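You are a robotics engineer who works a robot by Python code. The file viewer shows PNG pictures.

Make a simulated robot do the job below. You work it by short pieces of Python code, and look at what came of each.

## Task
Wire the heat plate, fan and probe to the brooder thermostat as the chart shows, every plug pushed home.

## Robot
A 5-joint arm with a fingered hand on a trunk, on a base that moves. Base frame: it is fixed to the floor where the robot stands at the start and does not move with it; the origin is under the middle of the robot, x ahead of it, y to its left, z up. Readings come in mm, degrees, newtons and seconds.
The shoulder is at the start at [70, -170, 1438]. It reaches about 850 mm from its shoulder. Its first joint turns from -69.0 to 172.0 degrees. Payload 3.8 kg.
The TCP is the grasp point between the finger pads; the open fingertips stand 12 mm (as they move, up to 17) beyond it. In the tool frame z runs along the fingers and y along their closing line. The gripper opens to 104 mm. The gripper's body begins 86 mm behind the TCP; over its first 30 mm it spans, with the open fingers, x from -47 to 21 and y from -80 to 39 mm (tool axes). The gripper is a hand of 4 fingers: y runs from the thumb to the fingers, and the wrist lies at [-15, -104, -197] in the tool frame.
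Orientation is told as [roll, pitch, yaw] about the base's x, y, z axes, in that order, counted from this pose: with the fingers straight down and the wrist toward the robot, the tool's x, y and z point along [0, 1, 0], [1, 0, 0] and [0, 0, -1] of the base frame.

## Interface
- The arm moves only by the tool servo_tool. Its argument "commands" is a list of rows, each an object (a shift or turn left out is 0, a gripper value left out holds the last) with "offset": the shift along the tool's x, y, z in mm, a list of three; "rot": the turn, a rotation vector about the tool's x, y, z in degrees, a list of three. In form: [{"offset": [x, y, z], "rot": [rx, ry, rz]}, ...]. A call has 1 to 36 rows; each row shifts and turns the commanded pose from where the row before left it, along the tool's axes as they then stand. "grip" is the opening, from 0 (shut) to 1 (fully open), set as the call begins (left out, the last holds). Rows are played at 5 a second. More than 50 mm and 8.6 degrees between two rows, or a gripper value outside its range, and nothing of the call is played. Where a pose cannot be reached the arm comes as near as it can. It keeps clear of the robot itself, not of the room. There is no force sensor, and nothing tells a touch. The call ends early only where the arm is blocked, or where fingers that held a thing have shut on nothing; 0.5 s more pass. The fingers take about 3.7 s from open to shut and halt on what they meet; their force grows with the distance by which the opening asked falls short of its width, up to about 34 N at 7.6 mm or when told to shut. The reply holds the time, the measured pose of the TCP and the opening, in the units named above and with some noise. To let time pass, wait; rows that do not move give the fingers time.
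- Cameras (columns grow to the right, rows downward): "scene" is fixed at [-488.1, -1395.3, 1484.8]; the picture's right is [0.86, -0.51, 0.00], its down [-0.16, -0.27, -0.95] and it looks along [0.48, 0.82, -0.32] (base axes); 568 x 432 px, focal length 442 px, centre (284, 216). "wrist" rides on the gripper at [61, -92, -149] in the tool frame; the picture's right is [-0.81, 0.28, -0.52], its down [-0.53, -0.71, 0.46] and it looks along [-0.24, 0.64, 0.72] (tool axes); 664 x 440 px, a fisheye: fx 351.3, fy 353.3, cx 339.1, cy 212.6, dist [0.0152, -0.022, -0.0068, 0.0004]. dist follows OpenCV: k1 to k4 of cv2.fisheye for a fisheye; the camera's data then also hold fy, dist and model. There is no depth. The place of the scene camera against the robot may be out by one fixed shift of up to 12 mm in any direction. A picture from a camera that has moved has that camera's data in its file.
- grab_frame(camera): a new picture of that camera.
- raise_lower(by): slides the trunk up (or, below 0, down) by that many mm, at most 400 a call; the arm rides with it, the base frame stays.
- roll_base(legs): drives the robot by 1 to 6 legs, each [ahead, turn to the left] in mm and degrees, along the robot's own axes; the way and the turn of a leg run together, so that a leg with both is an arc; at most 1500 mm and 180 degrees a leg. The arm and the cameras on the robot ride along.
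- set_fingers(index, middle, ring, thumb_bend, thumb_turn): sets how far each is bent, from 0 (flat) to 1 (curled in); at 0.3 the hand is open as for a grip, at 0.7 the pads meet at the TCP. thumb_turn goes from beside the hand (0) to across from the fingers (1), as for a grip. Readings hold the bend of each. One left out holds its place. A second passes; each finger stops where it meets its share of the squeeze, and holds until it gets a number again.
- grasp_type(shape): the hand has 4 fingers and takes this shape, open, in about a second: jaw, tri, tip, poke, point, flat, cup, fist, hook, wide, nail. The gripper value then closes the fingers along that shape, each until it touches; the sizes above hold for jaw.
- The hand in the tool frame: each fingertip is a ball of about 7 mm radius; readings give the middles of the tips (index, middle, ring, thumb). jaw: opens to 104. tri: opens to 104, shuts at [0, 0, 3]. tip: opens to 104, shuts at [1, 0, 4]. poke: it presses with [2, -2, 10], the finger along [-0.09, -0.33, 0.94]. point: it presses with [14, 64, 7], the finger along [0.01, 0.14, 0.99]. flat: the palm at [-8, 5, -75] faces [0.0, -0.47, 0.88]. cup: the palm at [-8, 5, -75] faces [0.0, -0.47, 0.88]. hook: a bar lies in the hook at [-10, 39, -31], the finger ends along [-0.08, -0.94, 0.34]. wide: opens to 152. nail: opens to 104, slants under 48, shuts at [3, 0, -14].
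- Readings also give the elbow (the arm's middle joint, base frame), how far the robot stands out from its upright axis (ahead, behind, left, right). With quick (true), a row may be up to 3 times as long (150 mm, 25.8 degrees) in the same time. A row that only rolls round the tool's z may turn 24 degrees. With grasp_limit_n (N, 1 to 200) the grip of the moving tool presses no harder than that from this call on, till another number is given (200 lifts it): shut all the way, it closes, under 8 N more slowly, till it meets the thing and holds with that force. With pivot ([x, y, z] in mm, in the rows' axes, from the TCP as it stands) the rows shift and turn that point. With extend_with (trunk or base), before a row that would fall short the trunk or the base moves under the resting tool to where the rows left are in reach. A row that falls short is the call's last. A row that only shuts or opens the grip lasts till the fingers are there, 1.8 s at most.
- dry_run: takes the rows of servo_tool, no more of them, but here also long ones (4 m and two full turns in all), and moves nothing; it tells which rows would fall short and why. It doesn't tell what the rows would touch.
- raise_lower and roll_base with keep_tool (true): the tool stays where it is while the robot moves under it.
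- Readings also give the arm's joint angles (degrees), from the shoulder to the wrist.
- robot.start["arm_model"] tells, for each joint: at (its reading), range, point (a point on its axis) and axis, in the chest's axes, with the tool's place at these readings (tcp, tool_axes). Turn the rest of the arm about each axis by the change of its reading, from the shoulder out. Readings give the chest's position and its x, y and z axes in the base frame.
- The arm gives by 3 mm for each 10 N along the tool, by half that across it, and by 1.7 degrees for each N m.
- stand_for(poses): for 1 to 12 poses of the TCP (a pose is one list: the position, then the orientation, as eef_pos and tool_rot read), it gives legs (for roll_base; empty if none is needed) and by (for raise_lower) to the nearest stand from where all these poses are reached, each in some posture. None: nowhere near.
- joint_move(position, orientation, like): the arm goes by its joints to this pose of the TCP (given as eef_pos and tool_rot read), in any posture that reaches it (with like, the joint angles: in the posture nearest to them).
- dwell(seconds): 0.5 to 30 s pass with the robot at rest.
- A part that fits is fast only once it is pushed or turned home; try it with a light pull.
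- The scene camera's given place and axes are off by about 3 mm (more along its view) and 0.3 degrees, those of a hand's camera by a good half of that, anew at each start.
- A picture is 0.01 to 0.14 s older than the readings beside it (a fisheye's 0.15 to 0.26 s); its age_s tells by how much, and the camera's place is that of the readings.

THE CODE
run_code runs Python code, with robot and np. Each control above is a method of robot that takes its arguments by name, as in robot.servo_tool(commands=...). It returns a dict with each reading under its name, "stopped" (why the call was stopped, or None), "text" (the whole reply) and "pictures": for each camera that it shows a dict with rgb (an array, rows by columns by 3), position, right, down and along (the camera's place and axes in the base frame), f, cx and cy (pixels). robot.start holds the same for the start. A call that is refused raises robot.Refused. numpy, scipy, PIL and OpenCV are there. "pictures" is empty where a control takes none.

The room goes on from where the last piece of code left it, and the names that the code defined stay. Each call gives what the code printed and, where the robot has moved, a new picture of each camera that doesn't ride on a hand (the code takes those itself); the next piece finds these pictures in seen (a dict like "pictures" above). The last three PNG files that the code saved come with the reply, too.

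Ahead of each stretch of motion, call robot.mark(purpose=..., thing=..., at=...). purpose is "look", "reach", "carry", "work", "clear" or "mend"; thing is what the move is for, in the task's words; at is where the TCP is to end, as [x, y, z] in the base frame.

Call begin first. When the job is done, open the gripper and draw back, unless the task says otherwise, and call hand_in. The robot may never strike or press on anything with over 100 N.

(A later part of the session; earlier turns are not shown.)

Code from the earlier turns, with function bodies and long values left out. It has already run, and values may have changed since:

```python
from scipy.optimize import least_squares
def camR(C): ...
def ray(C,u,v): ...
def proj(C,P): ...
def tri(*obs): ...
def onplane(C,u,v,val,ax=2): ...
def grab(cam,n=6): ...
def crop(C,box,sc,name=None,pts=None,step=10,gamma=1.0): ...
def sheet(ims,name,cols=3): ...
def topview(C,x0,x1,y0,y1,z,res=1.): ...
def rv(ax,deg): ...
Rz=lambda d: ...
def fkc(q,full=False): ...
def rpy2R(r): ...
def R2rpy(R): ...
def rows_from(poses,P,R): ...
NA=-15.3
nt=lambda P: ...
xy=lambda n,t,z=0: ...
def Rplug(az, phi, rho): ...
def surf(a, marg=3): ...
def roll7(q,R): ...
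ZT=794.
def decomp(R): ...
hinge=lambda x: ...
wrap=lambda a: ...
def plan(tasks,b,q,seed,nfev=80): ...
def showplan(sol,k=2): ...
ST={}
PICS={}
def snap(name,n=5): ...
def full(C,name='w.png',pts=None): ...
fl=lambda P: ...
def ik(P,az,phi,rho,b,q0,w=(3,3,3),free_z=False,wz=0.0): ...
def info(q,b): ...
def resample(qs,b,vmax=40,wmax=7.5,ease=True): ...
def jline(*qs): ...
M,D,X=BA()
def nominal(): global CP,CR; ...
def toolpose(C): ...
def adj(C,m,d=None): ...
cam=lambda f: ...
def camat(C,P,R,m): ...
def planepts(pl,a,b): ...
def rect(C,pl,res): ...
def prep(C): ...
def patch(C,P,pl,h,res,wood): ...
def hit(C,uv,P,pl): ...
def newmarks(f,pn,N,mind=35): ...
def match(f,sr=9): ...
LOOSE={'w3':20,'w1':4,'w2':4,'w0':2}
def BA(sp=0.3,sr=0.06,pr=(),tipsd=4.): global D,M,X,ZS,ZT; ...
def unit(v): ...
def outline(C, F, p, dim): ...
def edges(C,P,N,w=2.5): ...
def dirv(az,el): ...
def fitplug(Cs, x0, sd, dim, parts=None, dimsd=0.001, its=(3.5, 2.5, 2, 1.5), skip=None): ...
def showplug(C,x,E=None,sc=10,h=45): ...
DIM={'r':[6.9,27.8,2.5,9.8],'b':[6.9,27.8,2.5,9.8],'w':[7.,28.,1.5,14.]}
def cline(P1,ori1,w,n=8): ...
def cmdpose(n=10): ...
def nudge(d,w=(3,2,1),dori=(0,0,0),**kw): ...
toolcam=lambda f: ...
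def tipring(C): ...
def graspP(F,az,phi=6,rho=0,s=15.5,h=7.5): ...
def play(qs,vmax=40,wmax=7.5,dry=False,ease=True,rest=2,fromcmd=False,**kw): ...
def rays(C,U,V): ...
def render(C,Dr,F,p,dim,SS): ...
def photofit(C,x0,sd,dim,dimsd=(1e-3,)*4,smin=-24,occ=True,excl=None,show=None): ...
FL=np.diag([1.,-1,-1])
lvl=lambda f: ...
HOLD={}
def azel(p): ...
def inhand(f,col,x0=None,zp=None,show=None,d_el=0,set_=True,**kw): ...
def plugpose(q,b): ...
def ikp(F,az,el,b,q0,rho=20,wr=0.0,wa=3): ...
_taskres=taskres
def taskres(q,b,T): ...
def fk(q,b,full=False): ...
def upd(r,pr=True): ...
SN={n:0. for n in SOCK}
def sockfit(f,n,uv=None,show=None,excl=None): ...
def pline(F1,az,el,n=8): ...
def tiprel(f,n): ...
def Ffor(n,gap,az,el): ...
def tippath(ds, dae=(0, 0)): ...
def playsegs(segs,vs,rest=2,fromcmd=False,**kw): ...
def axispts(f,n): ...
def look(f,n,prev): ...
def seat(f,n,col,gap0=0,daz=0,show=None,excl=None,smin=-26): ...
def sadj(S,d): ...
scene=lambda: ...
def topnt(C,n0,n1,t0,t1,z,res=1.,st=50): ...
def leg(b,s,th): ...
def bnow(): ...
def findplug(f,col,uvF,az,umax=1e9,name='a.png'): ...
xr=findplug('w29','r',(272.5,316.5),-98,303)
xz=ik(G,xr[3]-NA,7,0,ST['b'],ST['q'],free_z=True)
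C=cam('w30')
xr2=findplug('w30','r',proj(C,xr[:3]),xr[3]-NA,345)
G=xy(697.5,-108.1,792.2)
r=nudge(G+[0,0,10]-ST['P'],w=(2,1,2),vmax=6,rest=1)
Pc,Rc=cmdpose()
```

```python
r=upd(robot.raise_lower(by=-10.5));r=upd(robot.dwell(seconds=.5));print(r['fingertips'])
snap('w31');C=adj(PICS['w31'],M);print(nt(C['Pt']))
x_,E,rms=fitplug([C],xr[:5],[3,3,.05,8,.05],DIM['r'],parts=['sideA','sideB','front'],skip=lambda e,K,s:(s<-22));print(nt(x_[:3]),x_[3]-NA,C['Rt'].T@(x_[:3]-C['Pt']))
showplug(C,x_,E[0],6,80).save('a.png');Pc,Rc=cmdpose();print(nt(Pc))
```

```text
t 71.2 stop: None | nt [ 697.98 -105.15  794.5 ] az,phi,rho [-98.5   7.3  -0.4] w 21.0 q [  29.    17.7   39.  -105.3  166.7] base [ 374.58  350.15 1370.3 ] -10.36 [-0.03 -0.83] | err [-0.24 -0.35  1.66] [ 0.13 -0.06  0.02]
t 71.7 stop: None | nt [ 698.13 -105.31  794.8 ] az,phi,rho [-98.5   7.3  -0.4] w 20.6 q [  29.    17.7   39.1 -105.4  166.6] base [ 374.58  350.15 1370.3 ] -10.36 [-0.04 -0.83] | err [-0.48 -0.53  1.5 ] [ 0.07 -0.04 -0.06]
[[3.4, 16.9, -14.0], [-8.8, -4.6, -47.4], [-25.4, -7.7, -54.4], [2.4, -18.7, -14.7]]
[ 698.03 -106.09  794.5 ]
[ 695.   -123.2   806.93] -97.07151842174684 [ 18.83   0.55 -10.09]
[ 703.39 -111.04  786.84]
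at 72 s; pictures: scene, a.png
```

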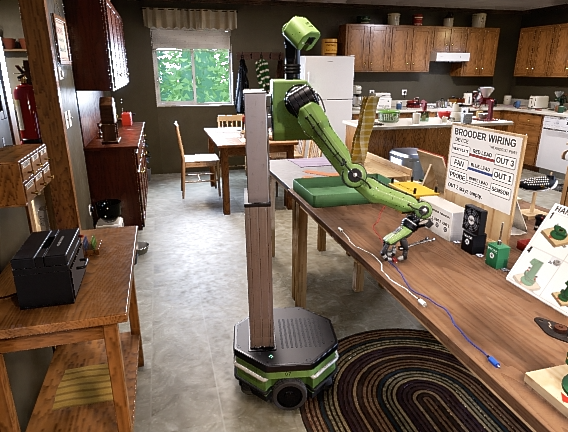

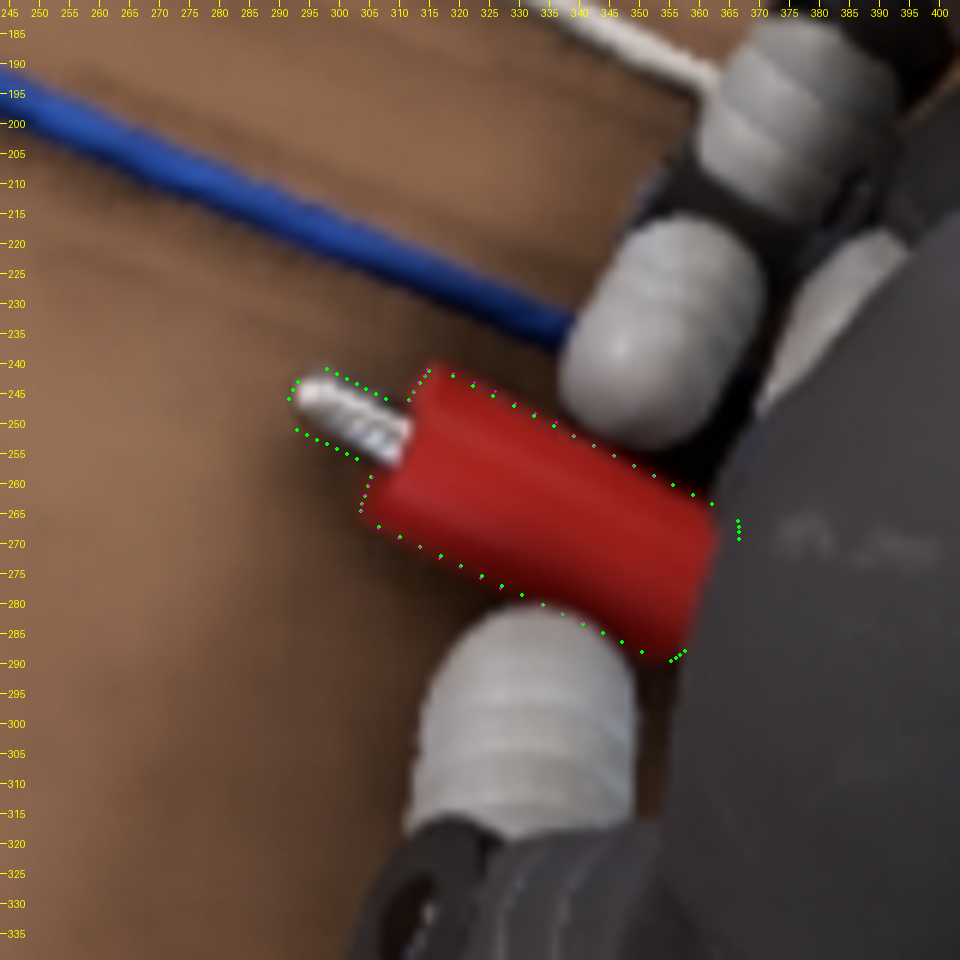

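```python
r=upd(robot.servo_tool(commands=[{'offset':[0,0,0]}]*2,grip=0,grasp_limit_n=5));print(r['fingertips'],r['bend'])
snap('w32');C=adj(PICS['w32'],M);print(nt(C['Pt']))
def ontable(f,col,x0):
    C=adj(PICS[f],M,D.get(f));sh=[];x_=np.array(x0[:5]);x_[2]=ZT+7
    x_=fitplug([C],x_,[3,3,.05,5,.05],DIM[col],parts=['sideA','sideB','front','tip'],skip=lambda e,K,s:(s<-8),its=(4,4,2.5,2))[0][:5]
    x,e=photofit(C,x_,[2,2,.001,8,.001],DIM[col],show=sh)
    Ft=FL@C['Rt'].T@(x[:3]-C['Pt']);pt=FL@C['Rt'].T@dirv(x[3],0);zp=(Ft+pt*(2.8-Ft[0])/pt[0])[2];print('on table: F',Ft,azel(pt),'zp',zp,e)
    HOLD.update(x=np.r_[Ft,azel(pt)],zp=zp,F=FL@Ft,p=FL@pt,col=col)
    sheet([crop(C,(270,200,400,330),6,gamma=.7)]+sh,'a.png',1)
ontable('w32','r',x_)
```

```text
t 73.2 stop: None | nt [ 696.43 -106.3   793.3 ] az,phi,rho [-98.4   7.3  -0.4] w 11.5 q [  29.    17.7   38.7 -105.   166.6] base [ 374.96  348.39 1371.7 ] -10.37 [-0.   -0.83] | err [-1.28  0.34  0.62] [ 0.04 -0.03  0.05]
[[3.6, 12.1, -13.9], [-7.4, -3.8, -53.1], [-24.8, -6.8, -61.1], [2.0, -13.6, -16.1]] [0.74, 0.97, 0.99, 0.5, 1.0]
[ 697.14 -106.88  792.77]
on table: F [18.52  0.47 11.89] [ 2.66 -7.3 ] zp 13.906837981014524 1.9975702272811635
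at 73 s; pictures: scene, a.png
```

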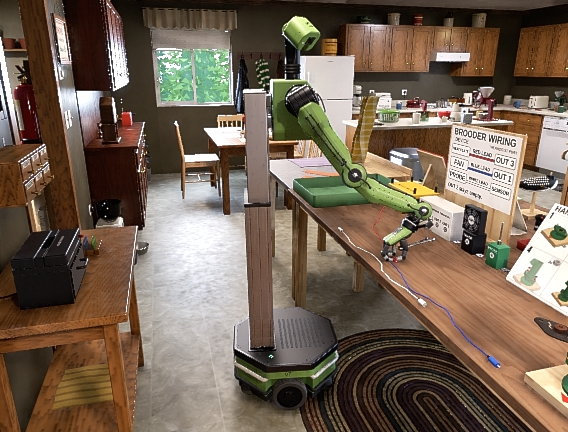

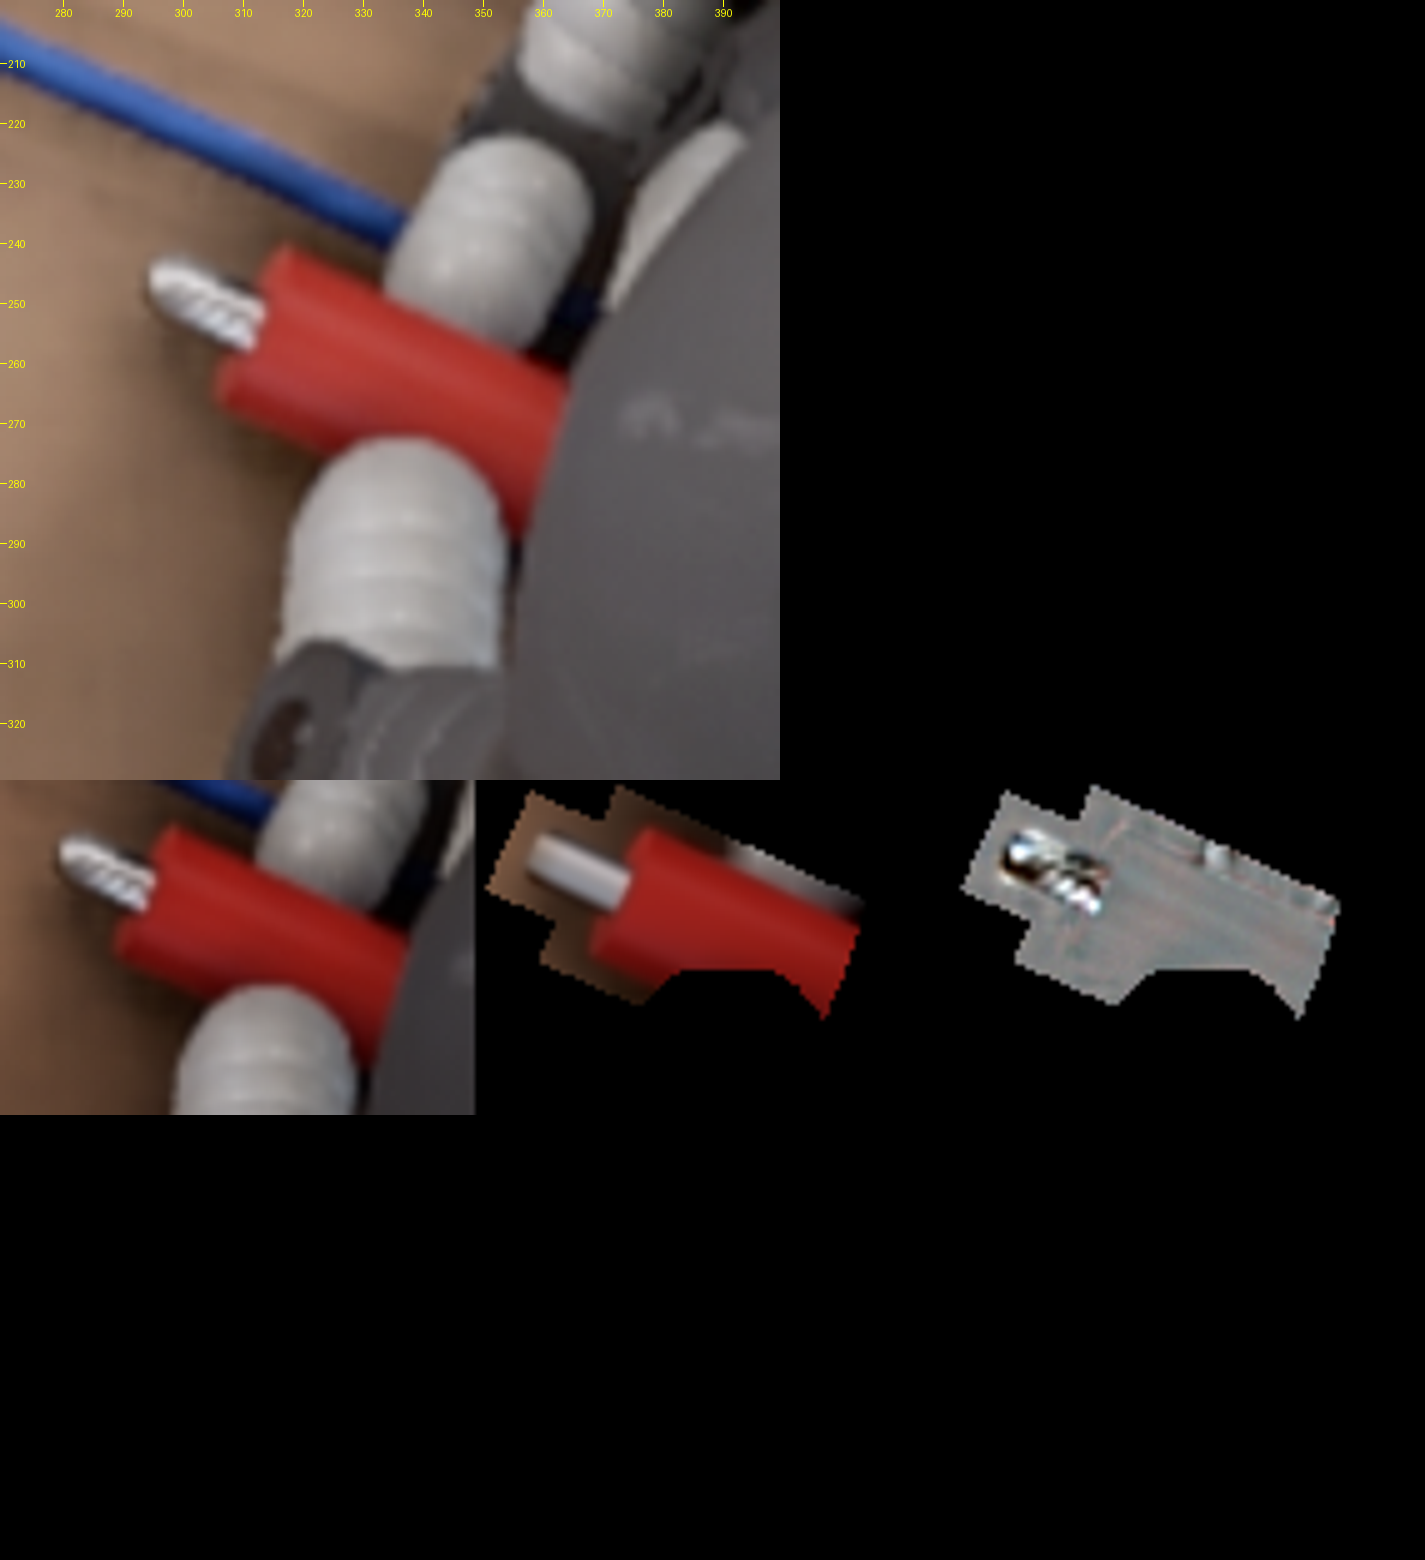

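```python
def taskres(q,b,T):
    return _taskres(q,b,T)+([hinge(-88-q[3])*.5,hinge(62-q[2])*.5] if T[1]=='i' else [0.,hinge(50-q[2])*.2])
tasks=[('o3','i',995,45,0,6),('bL','g',679,-63,84,15),('o1','i',990,165,0,15),('bR','g',680,-400,-100,15)]
o=showplan([plan(tasks,bnow(),ST['q'],sd) for sd in range(6)],2)
robot.mark(purpose='carry',thing='red lead, plug for OUT 3',at=fl(xy(985,45,830)))
r=upd(robot.raise_lower(by=45));print(r['fingertips']);snap('w33');full(PICS['w33'])
```

```text
[np.float64(23.0), np.float64(24.4), np.float64(24.4), np.float64(470.1), np.float64(470.9), np.float64(474.1)]
22.986447368656076
  o3 [49.25 30.07] [ 440.68  350.74 1433.17] 19 [ 10.07  27.01  61.76 -74.66 106.49] [ 0.    6.01 10.94]
  bL [-165.04   13.08] [ 292.68  278.52 1470.02] 33 [-34.79  35.85  53.38  15.39  73.36] [84.01 15.    0.13]
  o1 [ -5.52 -13.93] [ 287.71  276.15 1276.23] 19 [ 36.98  14.82  60.86 -88.64 108.75] [ 0.01 15.04 28.  ]
  bR [157.05 -31.44] [ 442.61  284.   1224.84] -13 [  36.6    40.32   38.77 -107.01  148.53] [-99.79  15.19   0.96]
24.39042294917253
  o3 [49.11 14.23] [ 441.03  344.   1394.14] 4 [ 22.47  15.6   61.79 -79.63  91.22] [ 0.    6.01 22.54]
  bL [-0.89 19.67] [ 440.17  343.79 1469.56] 23 [-41.31  33.65  48.81  29.46  65.16] [84.02 15.01  0.19]
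  o1 [-183.65    7.07] [ 276.4   260.93 1297.88] 30 [ 31.05  24.38  61.14 -88.42 115.6 ] [ 0.01 15.03 19.86]
  bR [172.14 -43.11] [ 442.52  286.69 1220.95] -13 [  36.94   40.71   38.66 -107.13  148.16] [-99.78  15.2    1.03]
t 74.4 stop: None | nt [ 698.3  -106.31  836.4 ] az,phi,rho [-98.3   7.4  -0.3] w 10.8 q [  29.2   17.7   38.1 -104.4  166.6] base [ 373.77  348.58 1417.4 ] -10.36 [ 0.03 -0.78] | err [ 1.48 -0.46 -0.04] [-0.06  0.07  0.14]
[[3.8, 12.1, -14.0], [-7.9, -4.3, -57.0], [-24.8, -6.8, -64.5], [2.0, -13.6, -16.1]]
at 74 s; pictures: scene, w.png
```

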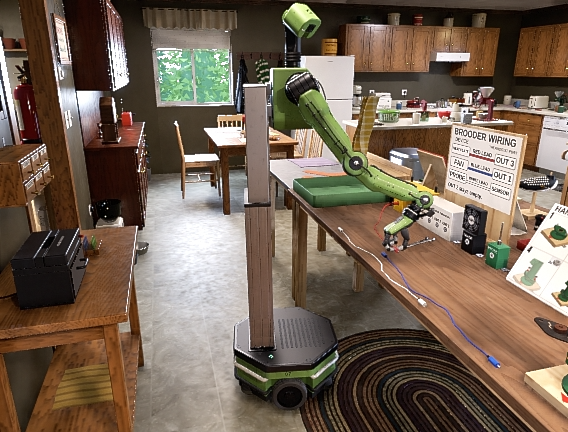

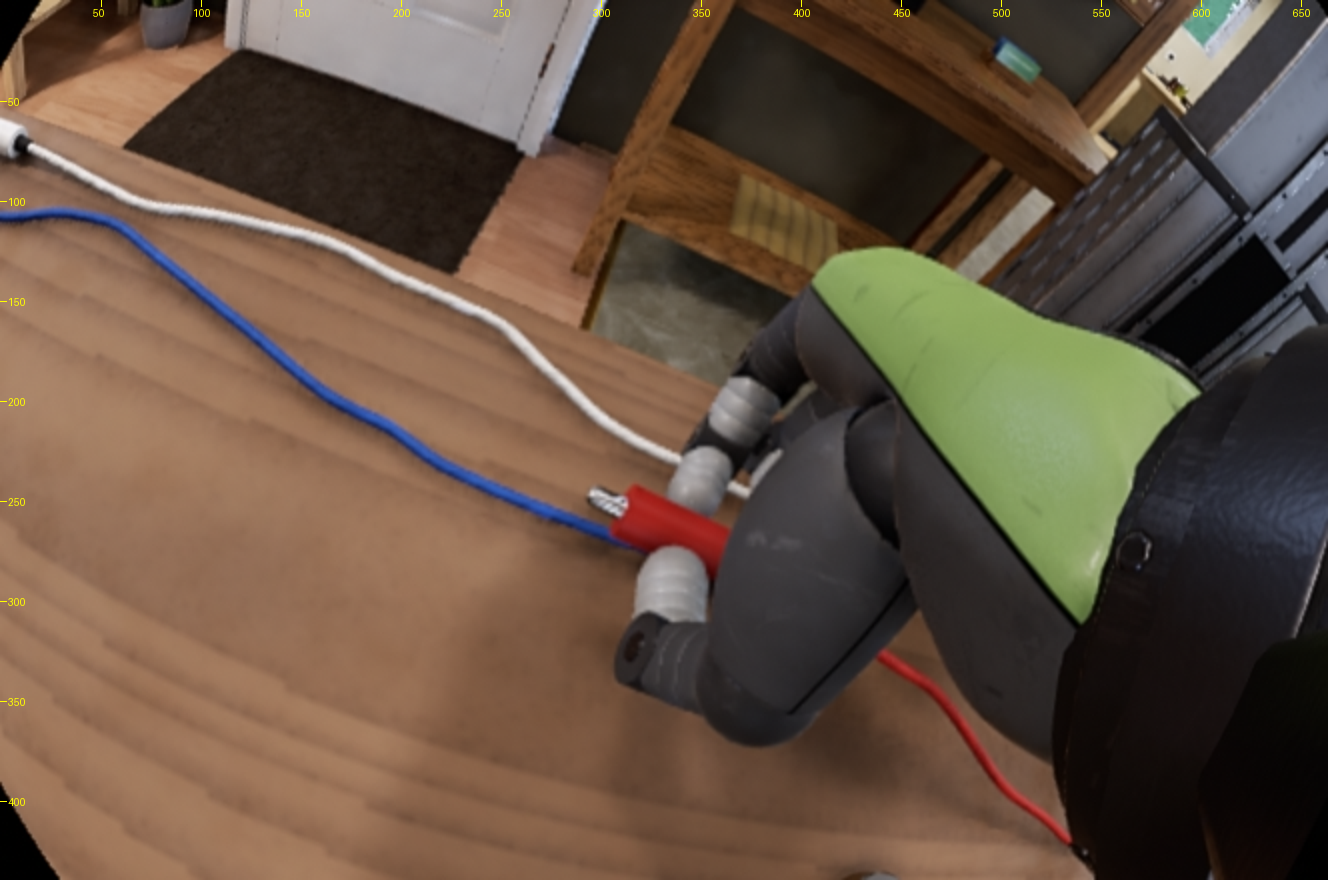

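```python
b1=leg(ST['b'],48,18);print(info(ST['q'],b1));P_,R_,pts=fk(ST['q'],b1,True);print('wrist',nt(pts[3]),nt(pts[4]))
q1=np.array([22,16,62,-80,92.])
for gap,h in [(-12,0),(30,0),(60,15)]: print(info(ikp(Ffor('o3',gap,0,0)+[0,0,h],0,0,b1,q1),b1))
r=upd(robot.servo_tool(commands=[{'offset':[0,0,0]}],grip=0,grasp_limit_n=15));print(r['fingertips'])
if r['stopped'] is None and r['gripper_width']>4:
    r=upd(robot.roll_base(legs=[[48,18]]))
    q=ikp(Ffor('o3',65,0,0)+[0,0,15],0,0,ST['b'],q1)
    for s in np.linspace(0,1,7): print(info(ST['q']+(q-ST['q'])*s,ST['b']))
```

```text
q [  29.2   17.7   38.1 -104.4  166.6] nt [870.83  14.63 836.4 ] ori [-80.44   7.32  -0.26] elbow [ 714.  112. 1153.]
wrist [ 968.09   71.55 1029.66] [936.13  60.57 986.19]
q [ 25.49  17.95  49.16 -72.22  96.02] nt [1000.63   50.92  831.86] ori [-2.84  6.28 21.33] elbow [ 697.  108. 1142.]
q [ 15.5   18.71  64.27 -77.87  98.63] nt [958.63  50.52 831.71] ori [-2.8   6.37 19.61] elbow [ 647.   97. 1118.]
q [  8.83  19.81  76.21 -83.58 100.48] nt [928.63  50.18 846.58] ori [-2.78  6.44 18.13] elbow [ 612.   86. 1108.]
t 75.1 stop: None | nt [ 697.69 -105.95  836.8 ] az,phi,rho [-98.3   7.4  -0.3] w 9.3 q [  29.1   17.7   38.4 -104.5  166.6] base [ 373.44  349.01 1417.4 ] -10.37 [ 0.01 -0.8 ] | err [ 0.8  -0.08 -0.26] [0.03 0.14 0.09]
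[[4.3, 11.0, -13.5], [-8.0, -1.5, -58.6], [-25.3, -3.8, -64.7], [2.8, -11.7, -16.6]]
t 77.1 stop: None | nt [871.06  12.18 836.3 ] az,phi,rho [-80.1   7.4  -0.2] w 9.0 q [  29.3   17.6   38.1 -104.4  166.6] base [ 421.53  342.99 1417.4 ] 7.88 [-0.08 -0.76] | err [-0.55  0.02 -0.94] [-0.05  0.02  0.05]
q [  29.3   17.6   38.1 -104.4  166.6] nt [871.06  12.18 836.3 ] ori [-80.15   7.35  -0.19] elbow [ 714.  108. 1153.]
q [  25.76   17.93   44.66 -101.03  155.67] nt [885.51  13.54 828.78] ori [-68.83   3.6    4.63] elbow [ 697.  104. 1142.]
q [ 22.22  18.27  51.22 -97.66 144.74] nt [898.15  17.21 825.41] ori [-56.94   1.56   9.3 ] elbow [ 680.  100. 1133.]
q [ 18.68  18.6   57.78 -94.29 133.8 ] nt [908.51  23.   825.88] ori [-44.34   1.12  13.37] elbow [ 662.   95. 1124.]
q [ 15.15  18.94  64.35 -90.92 122.87] nt [916.28  30.65 829.8 ] ori [-31.01   2.07  16.42] elbow [ 644.   91. 1117.]
q [ 11.61  19.27  70.91 -87.55 111.94] nt [921.31  39.83 836.81] ori [-17.06   4.02  18.11] elbow [ 626.   87. 1111.]
q [  8.07  19.6   77.47 -84.18 101.01] nt [923.63  50.2  846.59] ori [-2.78  6.44 18.21] elbow [ 607.   82. 1106.]
at 77 s; pictures: scene
```

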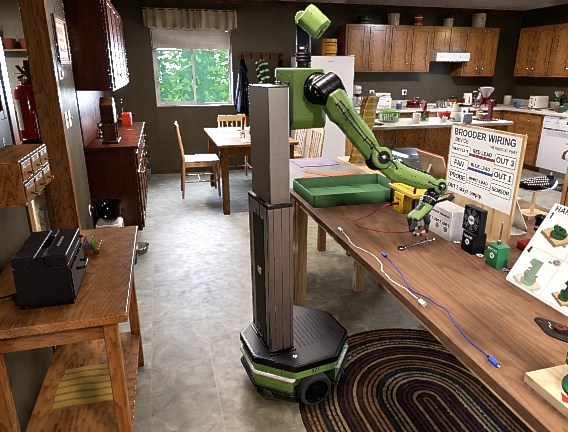

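```python
SN.update(o3=0.3,o1=0.3,sens=0.3)
q=ikp(Ffor('o3',45,0,0)+[0,0,3],0,0,ST['b'],q1);qm=(q+ST['q'])/2;Pm,Rm=fk(qm,ST['b']);qm=ik(Pm+[0,0,15],*decomp(Rm),ST['b'],qm,(1,1,1));print(info(qm,ST['b']))
r=play(jline(ST['q'],qm,q),fromcmd=True)
snap('w34');newmarks('w34','tab',10,30);print(match('w34'));sh=[];BA();print(sockfit('w34','o3',show=sh),sockfit('w34','o2',show=sh),sockfit('w34','fan',show=sh));BA(pr=['o3','o2','fan']);full(cam('w34'))
inhand('w34','r',show=sh);sheet(sh,'a.png',1);e,ae=tiprel('w34','o3')
```

```text
q [ 19.91  18.63  58.2  -96.   133.22] nt [916.45  25.5  836.38] ori [-44.28   0.79  13.44] elbow [ 668.   96. 1127.]
t 80.7 stop: None | nt [943.22  50.06 833.4 ] az,phi,rho [-3.1  6.5 19.3] w 7.3 q [ 12.1  18.8  69.9 -80.4 100.1] base [ 420.32  342.14 1416.8 ] 7.89 [-0.02 -0.78] | err [ 1.41 -1.23 -1.49] [-0.01 -0.07 -0.13]
  rows 14 miss nt [-0.41 -0.13 -1.27]
0
chi2 178 dof 629 mount [-1.4   0.2  -0.18  0.02  0.09 -0.12] ZT,ZS [799.93 844.98] sd [0.48 0.48 0.97 0.05 0.05 0.07 1.03 1.06] tips [-0.04 -0.09] last D [0. 0. 0. 0. 0. 0.]
('w34', 'o3', array([-0.91, -2.36]), np.float64(9.3)) ('w34', 'o2', array([-0.75, -2.86]), np.float64(8.6)) None
chi2 190 dof 633 mount [-1.58 -0.28 -0.32 -0.02  0.03 -0.11] ZT,ZS [799.42 844.37] sd [0.36 0.32 0.95 0.05 0.04 0.05 0.99 1.01] tips [ 0.15 -1.1 ] last D [ 0.02  0.11  0.59  0.   -0.02 -0.01]
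  fan [1015.17  -99.56  844.17] [[0.0, -0.1], [-0.0, -0.0], [0.0, 0.0], [0.0, 0.0]]
  o2 [1014.48  105.21  844.32] [[-0.0, 0.2], [-0.0, 0.0], [0.1, 0.1], [0.0, 0.0], [0.1, 0.0], [-0.1, 0.1]]
  o3 [1014.66   45.41  844.28] [[-0.0, -0.0], [0.0, -0.1], [-0.0, -0.0], [-0.0, -0.0], [-0.0, -0.0], [0.1, -0.1]]
w34 F [20.14  2.46 13.03] az,el [ 3.85 -2.87] pinch [ 2.8   1.3  13.91] tip [29.5   3.09 12.56] rms 3.86
tip rel socket (n,t,z) [-43.63   0.8    6.33] az,el [-0.62  4.68]
at 81 s; pictures: scene, w.png, a.png
```

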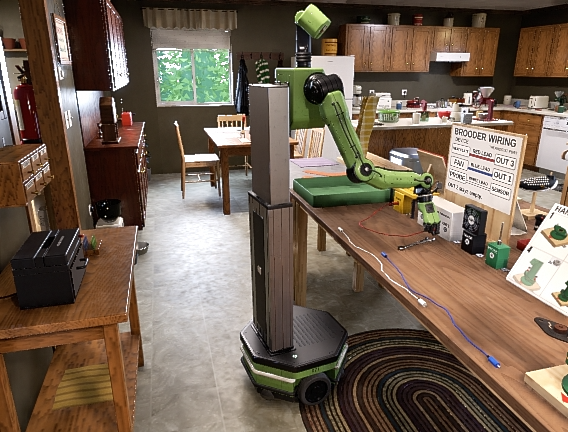

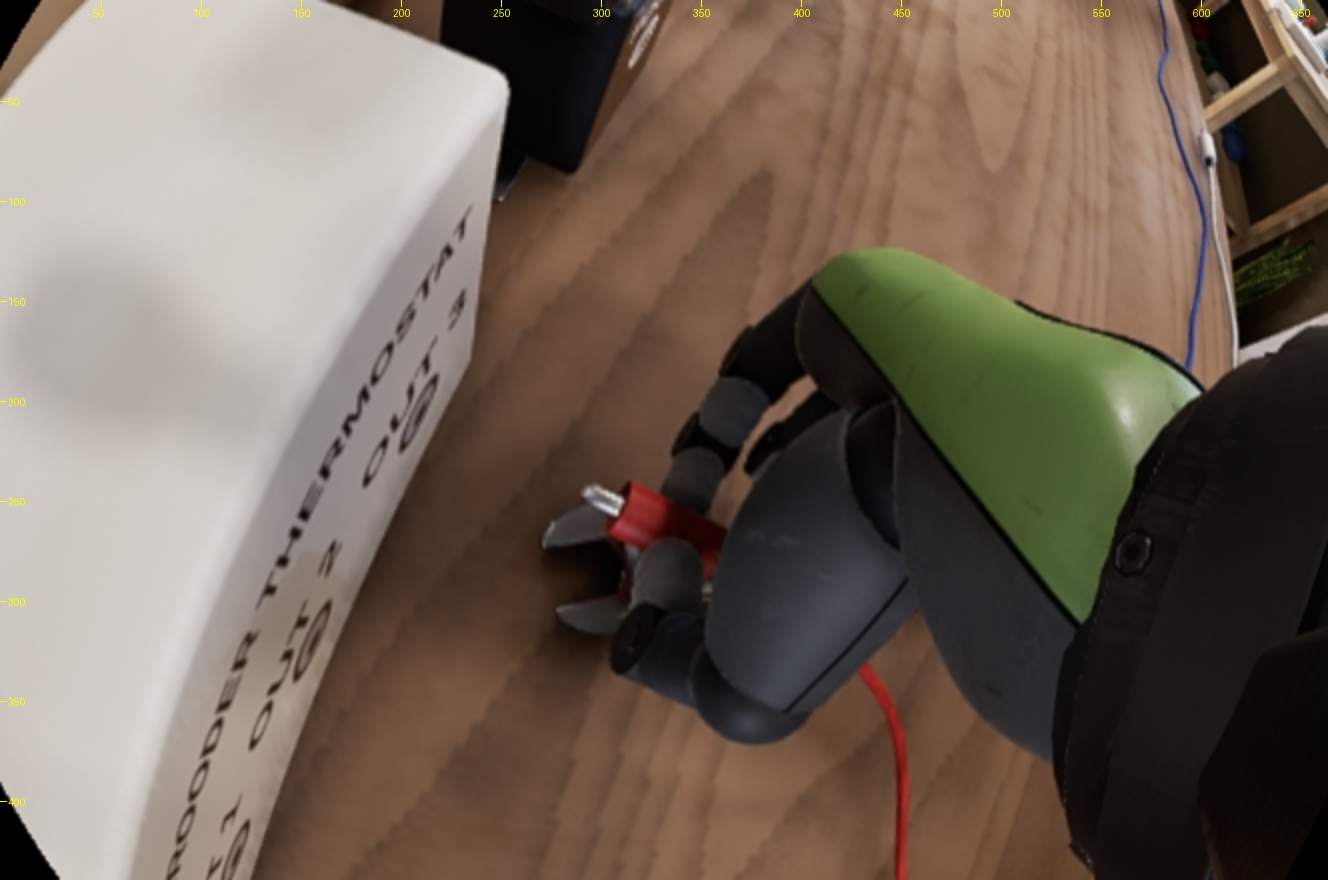

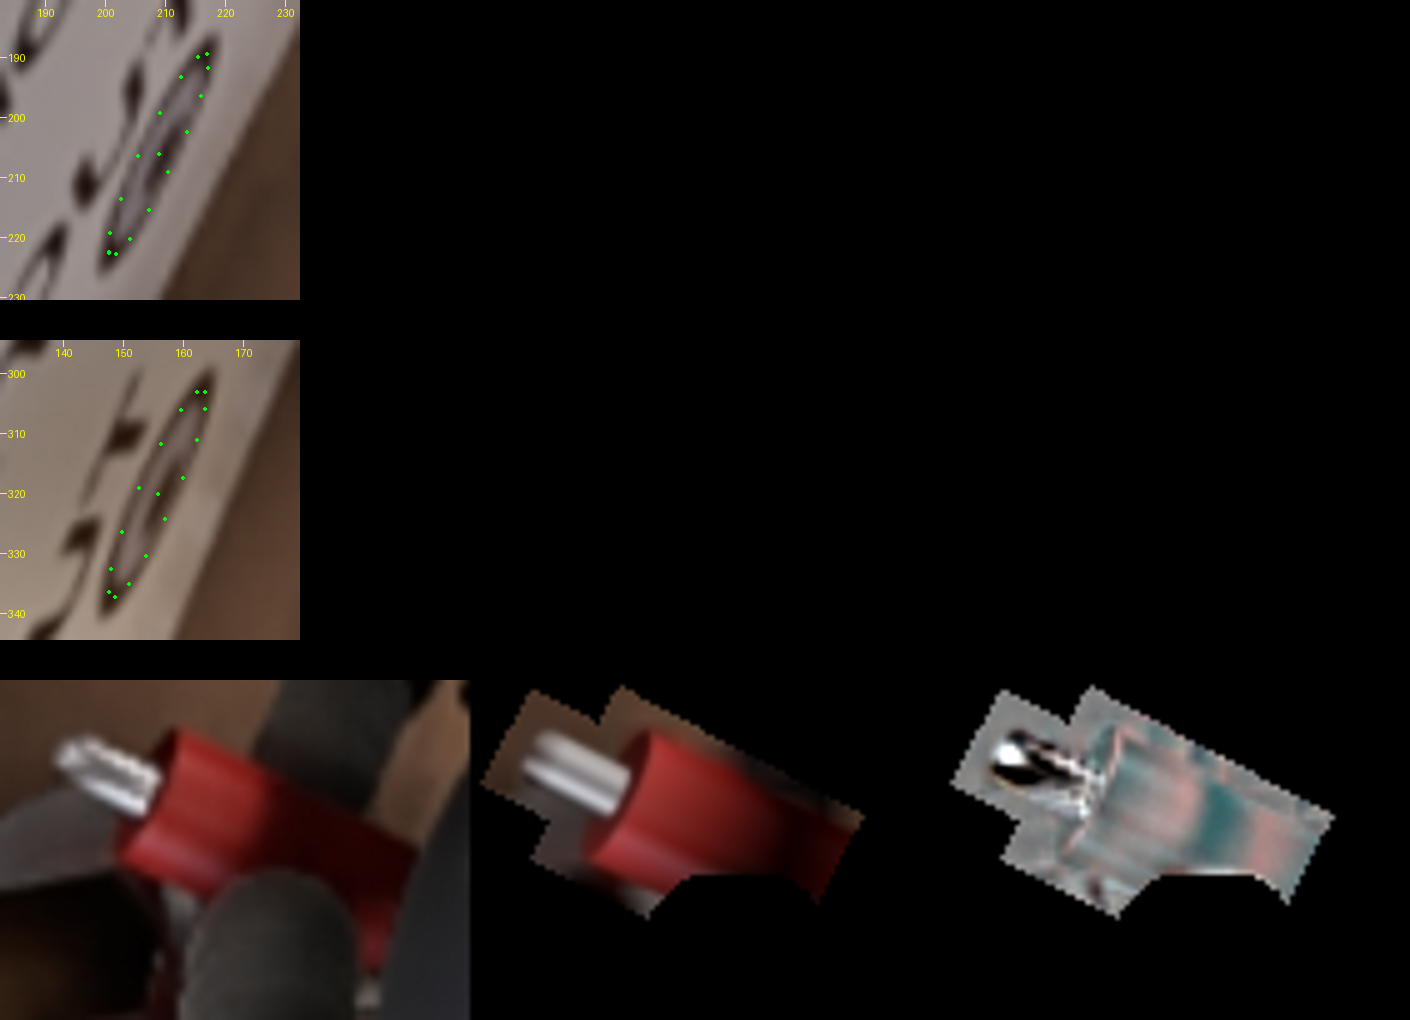

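```python
newmarks('w34','tab',10,30)
r=playsegs(tippath([(-20-e[0],-e[1],-e[2]+.3)],(0-ae[0],1.5-ae[1])),[8])
snap('w35');print(match('w35'));BA(pr=['o3']);full(cam('w35'),pts=proj(cam('w35'),X['o3']))
sh=[];inhand('w35','r',show=sh,smin=-10,set_=False);inhand('w35','r',show=sh);sheet(sh,'a.png',1);e,ae=tiprel('w35','o3');Pc,Rc=cmdpose();print('lag',nt(Pc-cam('w35')['Pt']))
```

```text
t 82.1 stop: None | nt [964.77  48.6  830.3 ] az,phi,rho [-3.5  3.1 20.2] w 7.4 q [ 19.7  18.2  58.5 -78.8  96.4] base [ 419.93  342.03 1416.8 ] 7.89 [-0.01 -0.79] | err [-0.46 -0.73 -0.88] [ 0.07  0.08 -0.1 ]
  rows 5 miss nt [-1.2  -0.62  1.3 ] tips [8.8, 10.2, -12.5] [3.9, -11.2, -16.2]
7
chi2 226 dof 647 mount [-1.39 -0.55 -0.65  0.    0.08 -0.08] ZT,ZS [800.06 845.13] sd [0.36 0.31 0.95 0.05 0.04 0.05 0.99 1.01] tips [ 0.03 -0.99] last D [ 0.83  0.18 -0.46  0.05 -0.02  0.05]
  o3 [1014.42   45.15  845.05] [[0.0, -0.0], [0.0, -0.1], [0.0, 0.0], [-0.0, -0.0], [-0.0, 0.0], [0.0, -0.0]]
w35 F [21.19  5.14 14.32] az,el [13.77  1.25] pinch [ 2.8   0.64 13.91] tip [30.32  7.38 14.52] rms 2.83
w35 F [21.31  5.22 14.57] az,el [14.65  1.99] pinch [ 2.8   0.38 13.91] tip [30.4   7.59 14.9 ] rms 2.78
tip rel socket (n,t,z) [-19.39   3.57   3.2 ] az,el [8.76 9.76]
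lag [1.14 0.38 0.15]
at 82 s; pictures: scene, w.png, a.png
```

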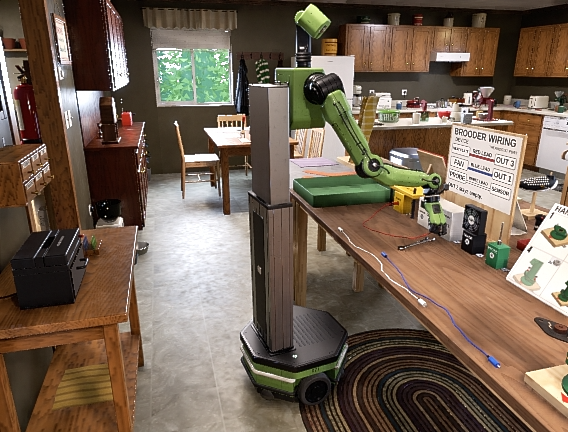

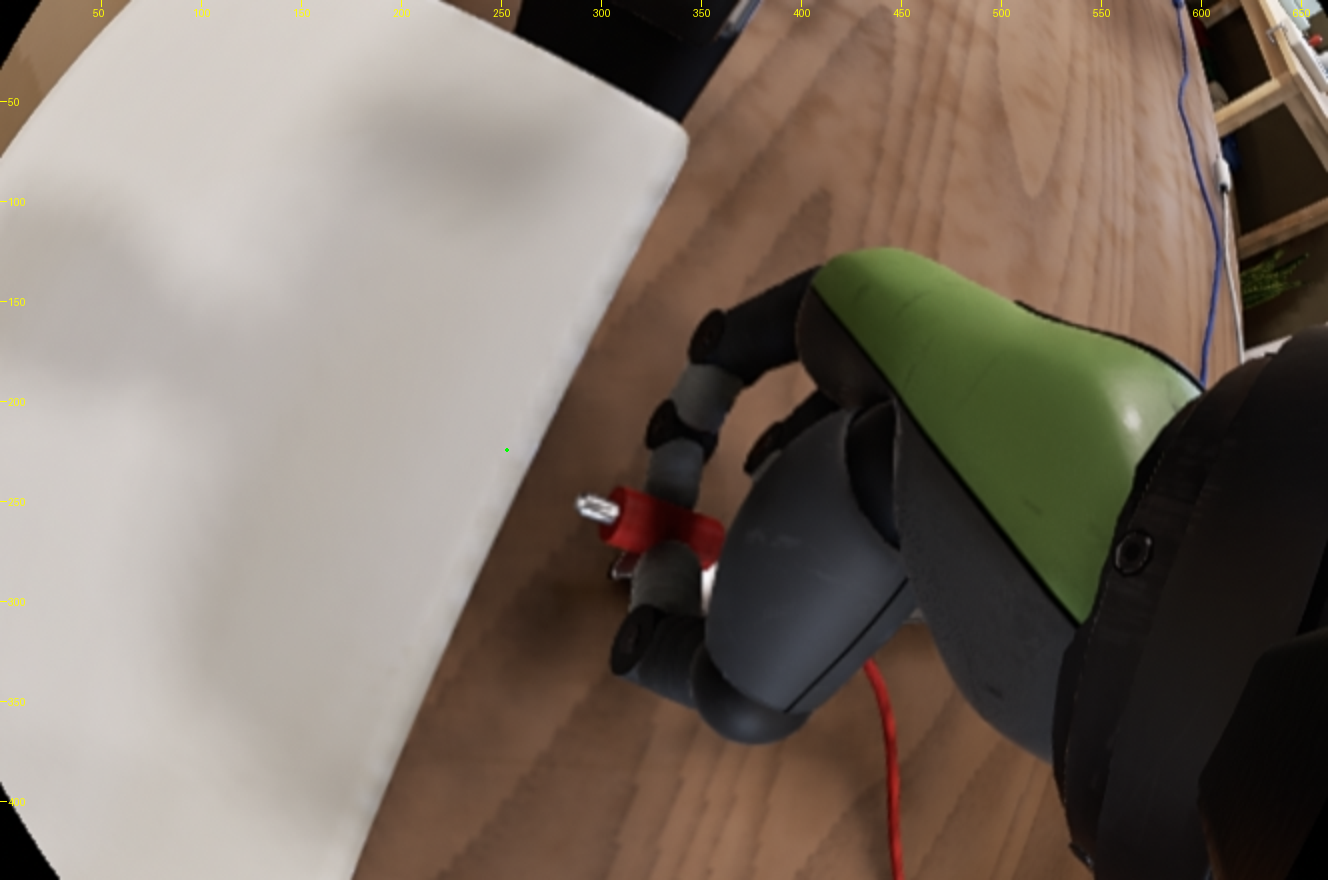

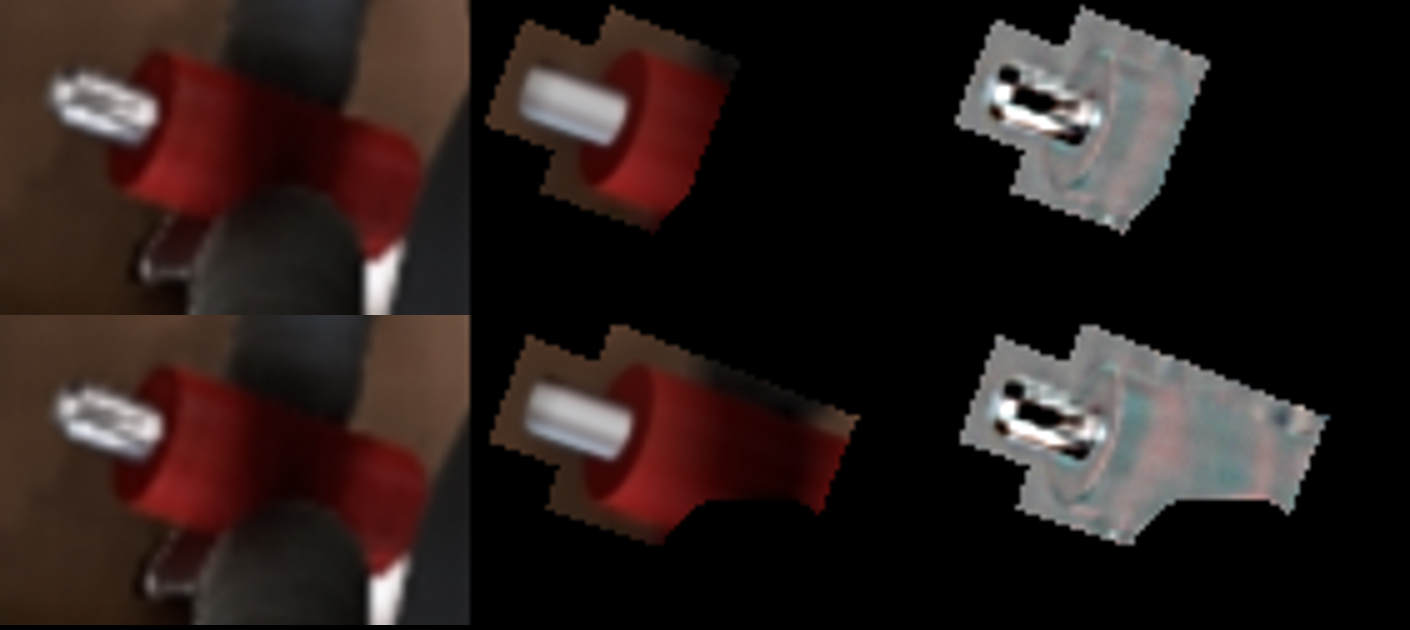

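```python
r=upd(robot.servo_tool(commands=[{'offset':[0,0,0]}]*3,grip=0,grasp_limit_n=7));print(r['fingertips'])
snap('w36');print(match('w36'));BA(pr=['o3'])
sheet([crop(toolcam(f),(275,140,415,330),5,step=10,gamma=.6) for f in ['w35','w36']],'b.png')
sh=[];inhand('w36','r',show=sh);sheet(sh,'a.png',1);e,ae=tiprel('w36','o3')
```

```text
t 82.8 stop: None | nt [964.82  48.41 830.1 ] az,phi,rho [-3.5  3.1 20.1] w 8.0 q [ 19.6  18.2  58.5 -78.8  96.4] base [ 420.32  342.14 1416.8 ] 7.89 [-0.02 -0.78] | err [ 0.33 -1.07 -0.19] [-0.03 -0.01 -0.1 ]
[[3.6, 10.3, -14.4], [-7.9, -2.3, -58.7], [-25.3, -3.8, -64.7], [4.3, -13.3, -15.3]]
7
chi2 229 dof 661 mount [-1.33 -0.6  -0.74  0.    0.09 -0.07] ZT,ZS [800.19 845.28] sd [0.36 0.31 0.95 0.05 0.04 0.05 0.98 1.  ] tips [ 0.02 -0.95] last D [ 0.11  0.02 -0.06  0.01 -0.01 -0.  ]
  o3 [1014.33   45.11  845.2 ] [[0.0, -0.0], [0.0, -0.1], [0.0, 0.0], [0.0, -0.0], [0.0, 0.0], [0.0, 0.0]]
w36 F [25.09  8.47 19.23] az,el [ 0.01 13.43] pinch [ 2.8   8.46 13.91] tip [34.24  8.47 21.41] rms 5.84
tip rel socket (n,t,z) [-16.52   1.36   9.85] az,el [-9.25 15.49]
at 83 s; pictures: scene, b.png, a.png
```

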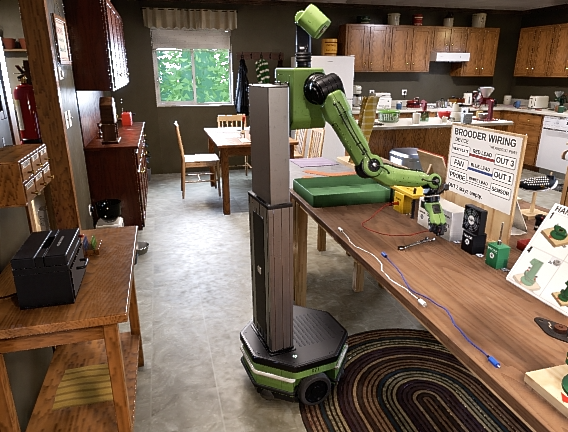

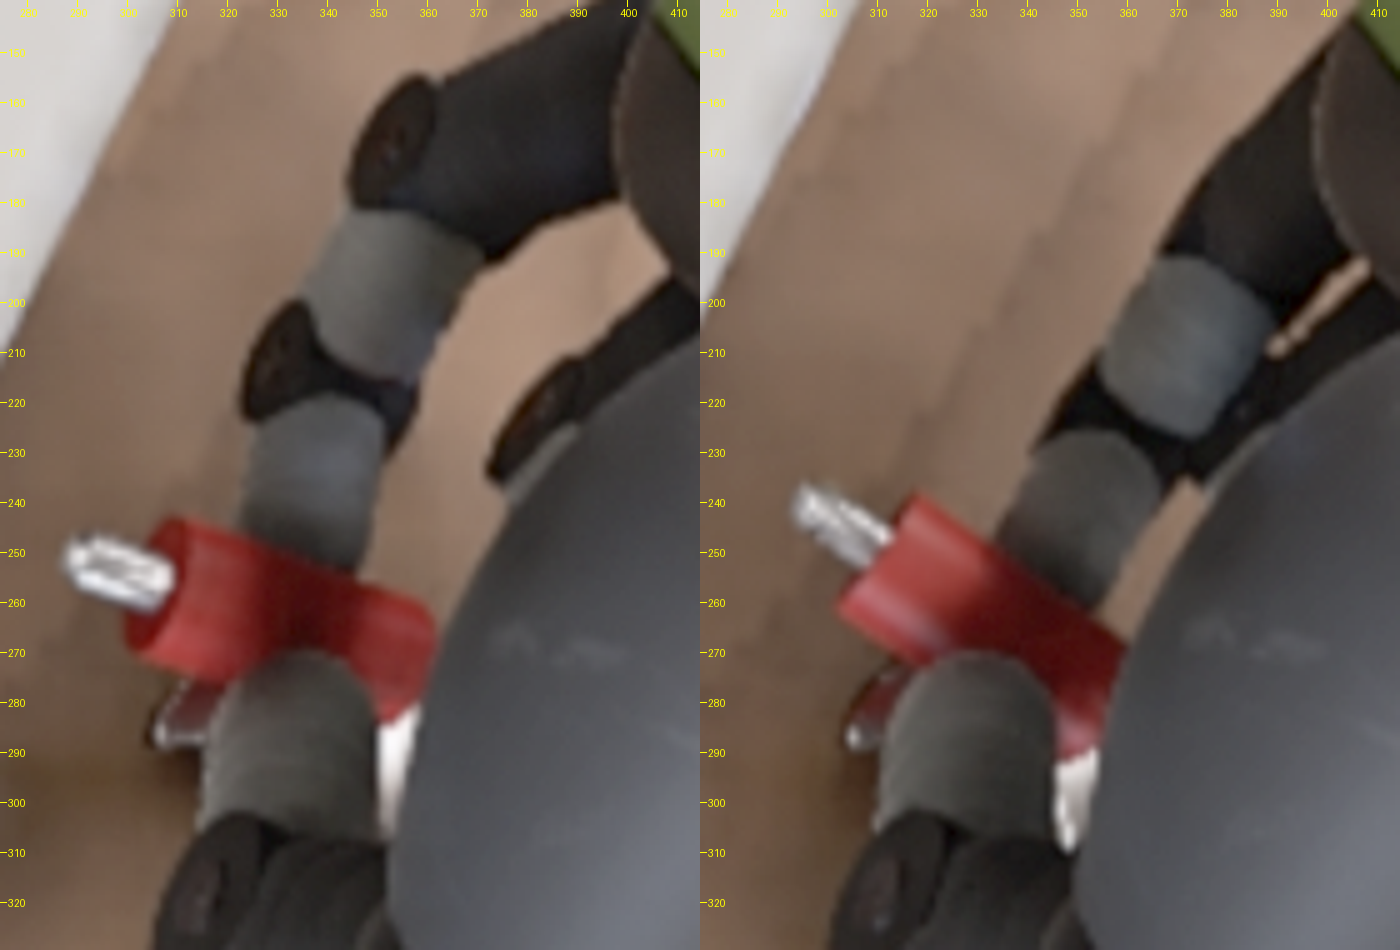

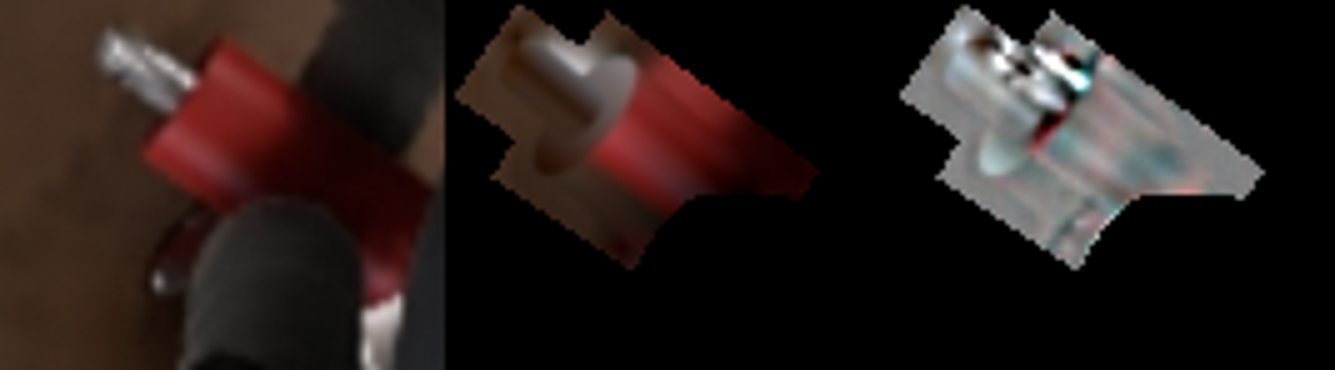

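```python
def guess(f,uvF,ang,el=-5):
    C=lvl(f);F=onplane(C,*uvF,HOLD['zp']+16*np.sin(np.radians(el)))
    g=lambda az:np.degrees(np.arctan2(*(proj(C,F-dirv(az,el))-proj(C,F))[::-1]))-ang
    return np.r_[F,least_squares(lambda a:g(a[0]),[0.]).x[0],el]
sh=[]
for el in (-10,0,-5): inhand('w36','r',guess('w36',(309.5,249.5),37,el),show=sh,excl=lambda U,V:(V>266+hinge(np.abs(U-329)-6)**2/16))
sheet(sh,'a.png',1);e,ae=tiprel('w36','o3')
```

```text
w36 F [20.76  0.85 13.25] az,el [-7.46 -2.09] pinch [ 2.8   3.2  13.91] tip [30.07 -0.37 12.9 ] rms 2.93
w36 F [20.63  0.53 13.04] az,el [-7.16 -2.77] pinch [ 2.8   2.77 13.91] tip [29.94 -0.64 12.58] rms 3.04
w36 F [20.6   0.61 12.99] az,el [-7.41 -2.91] pinch [ 2.8   2.92 13.91] tip [29.91 -0.6  12.52] rms 2.98
tip rel socket (n,t,z) [-20.68  -3.78  -1.83] az,el [-10.43  -2.39]
at 83 s; pictures: a.png
```

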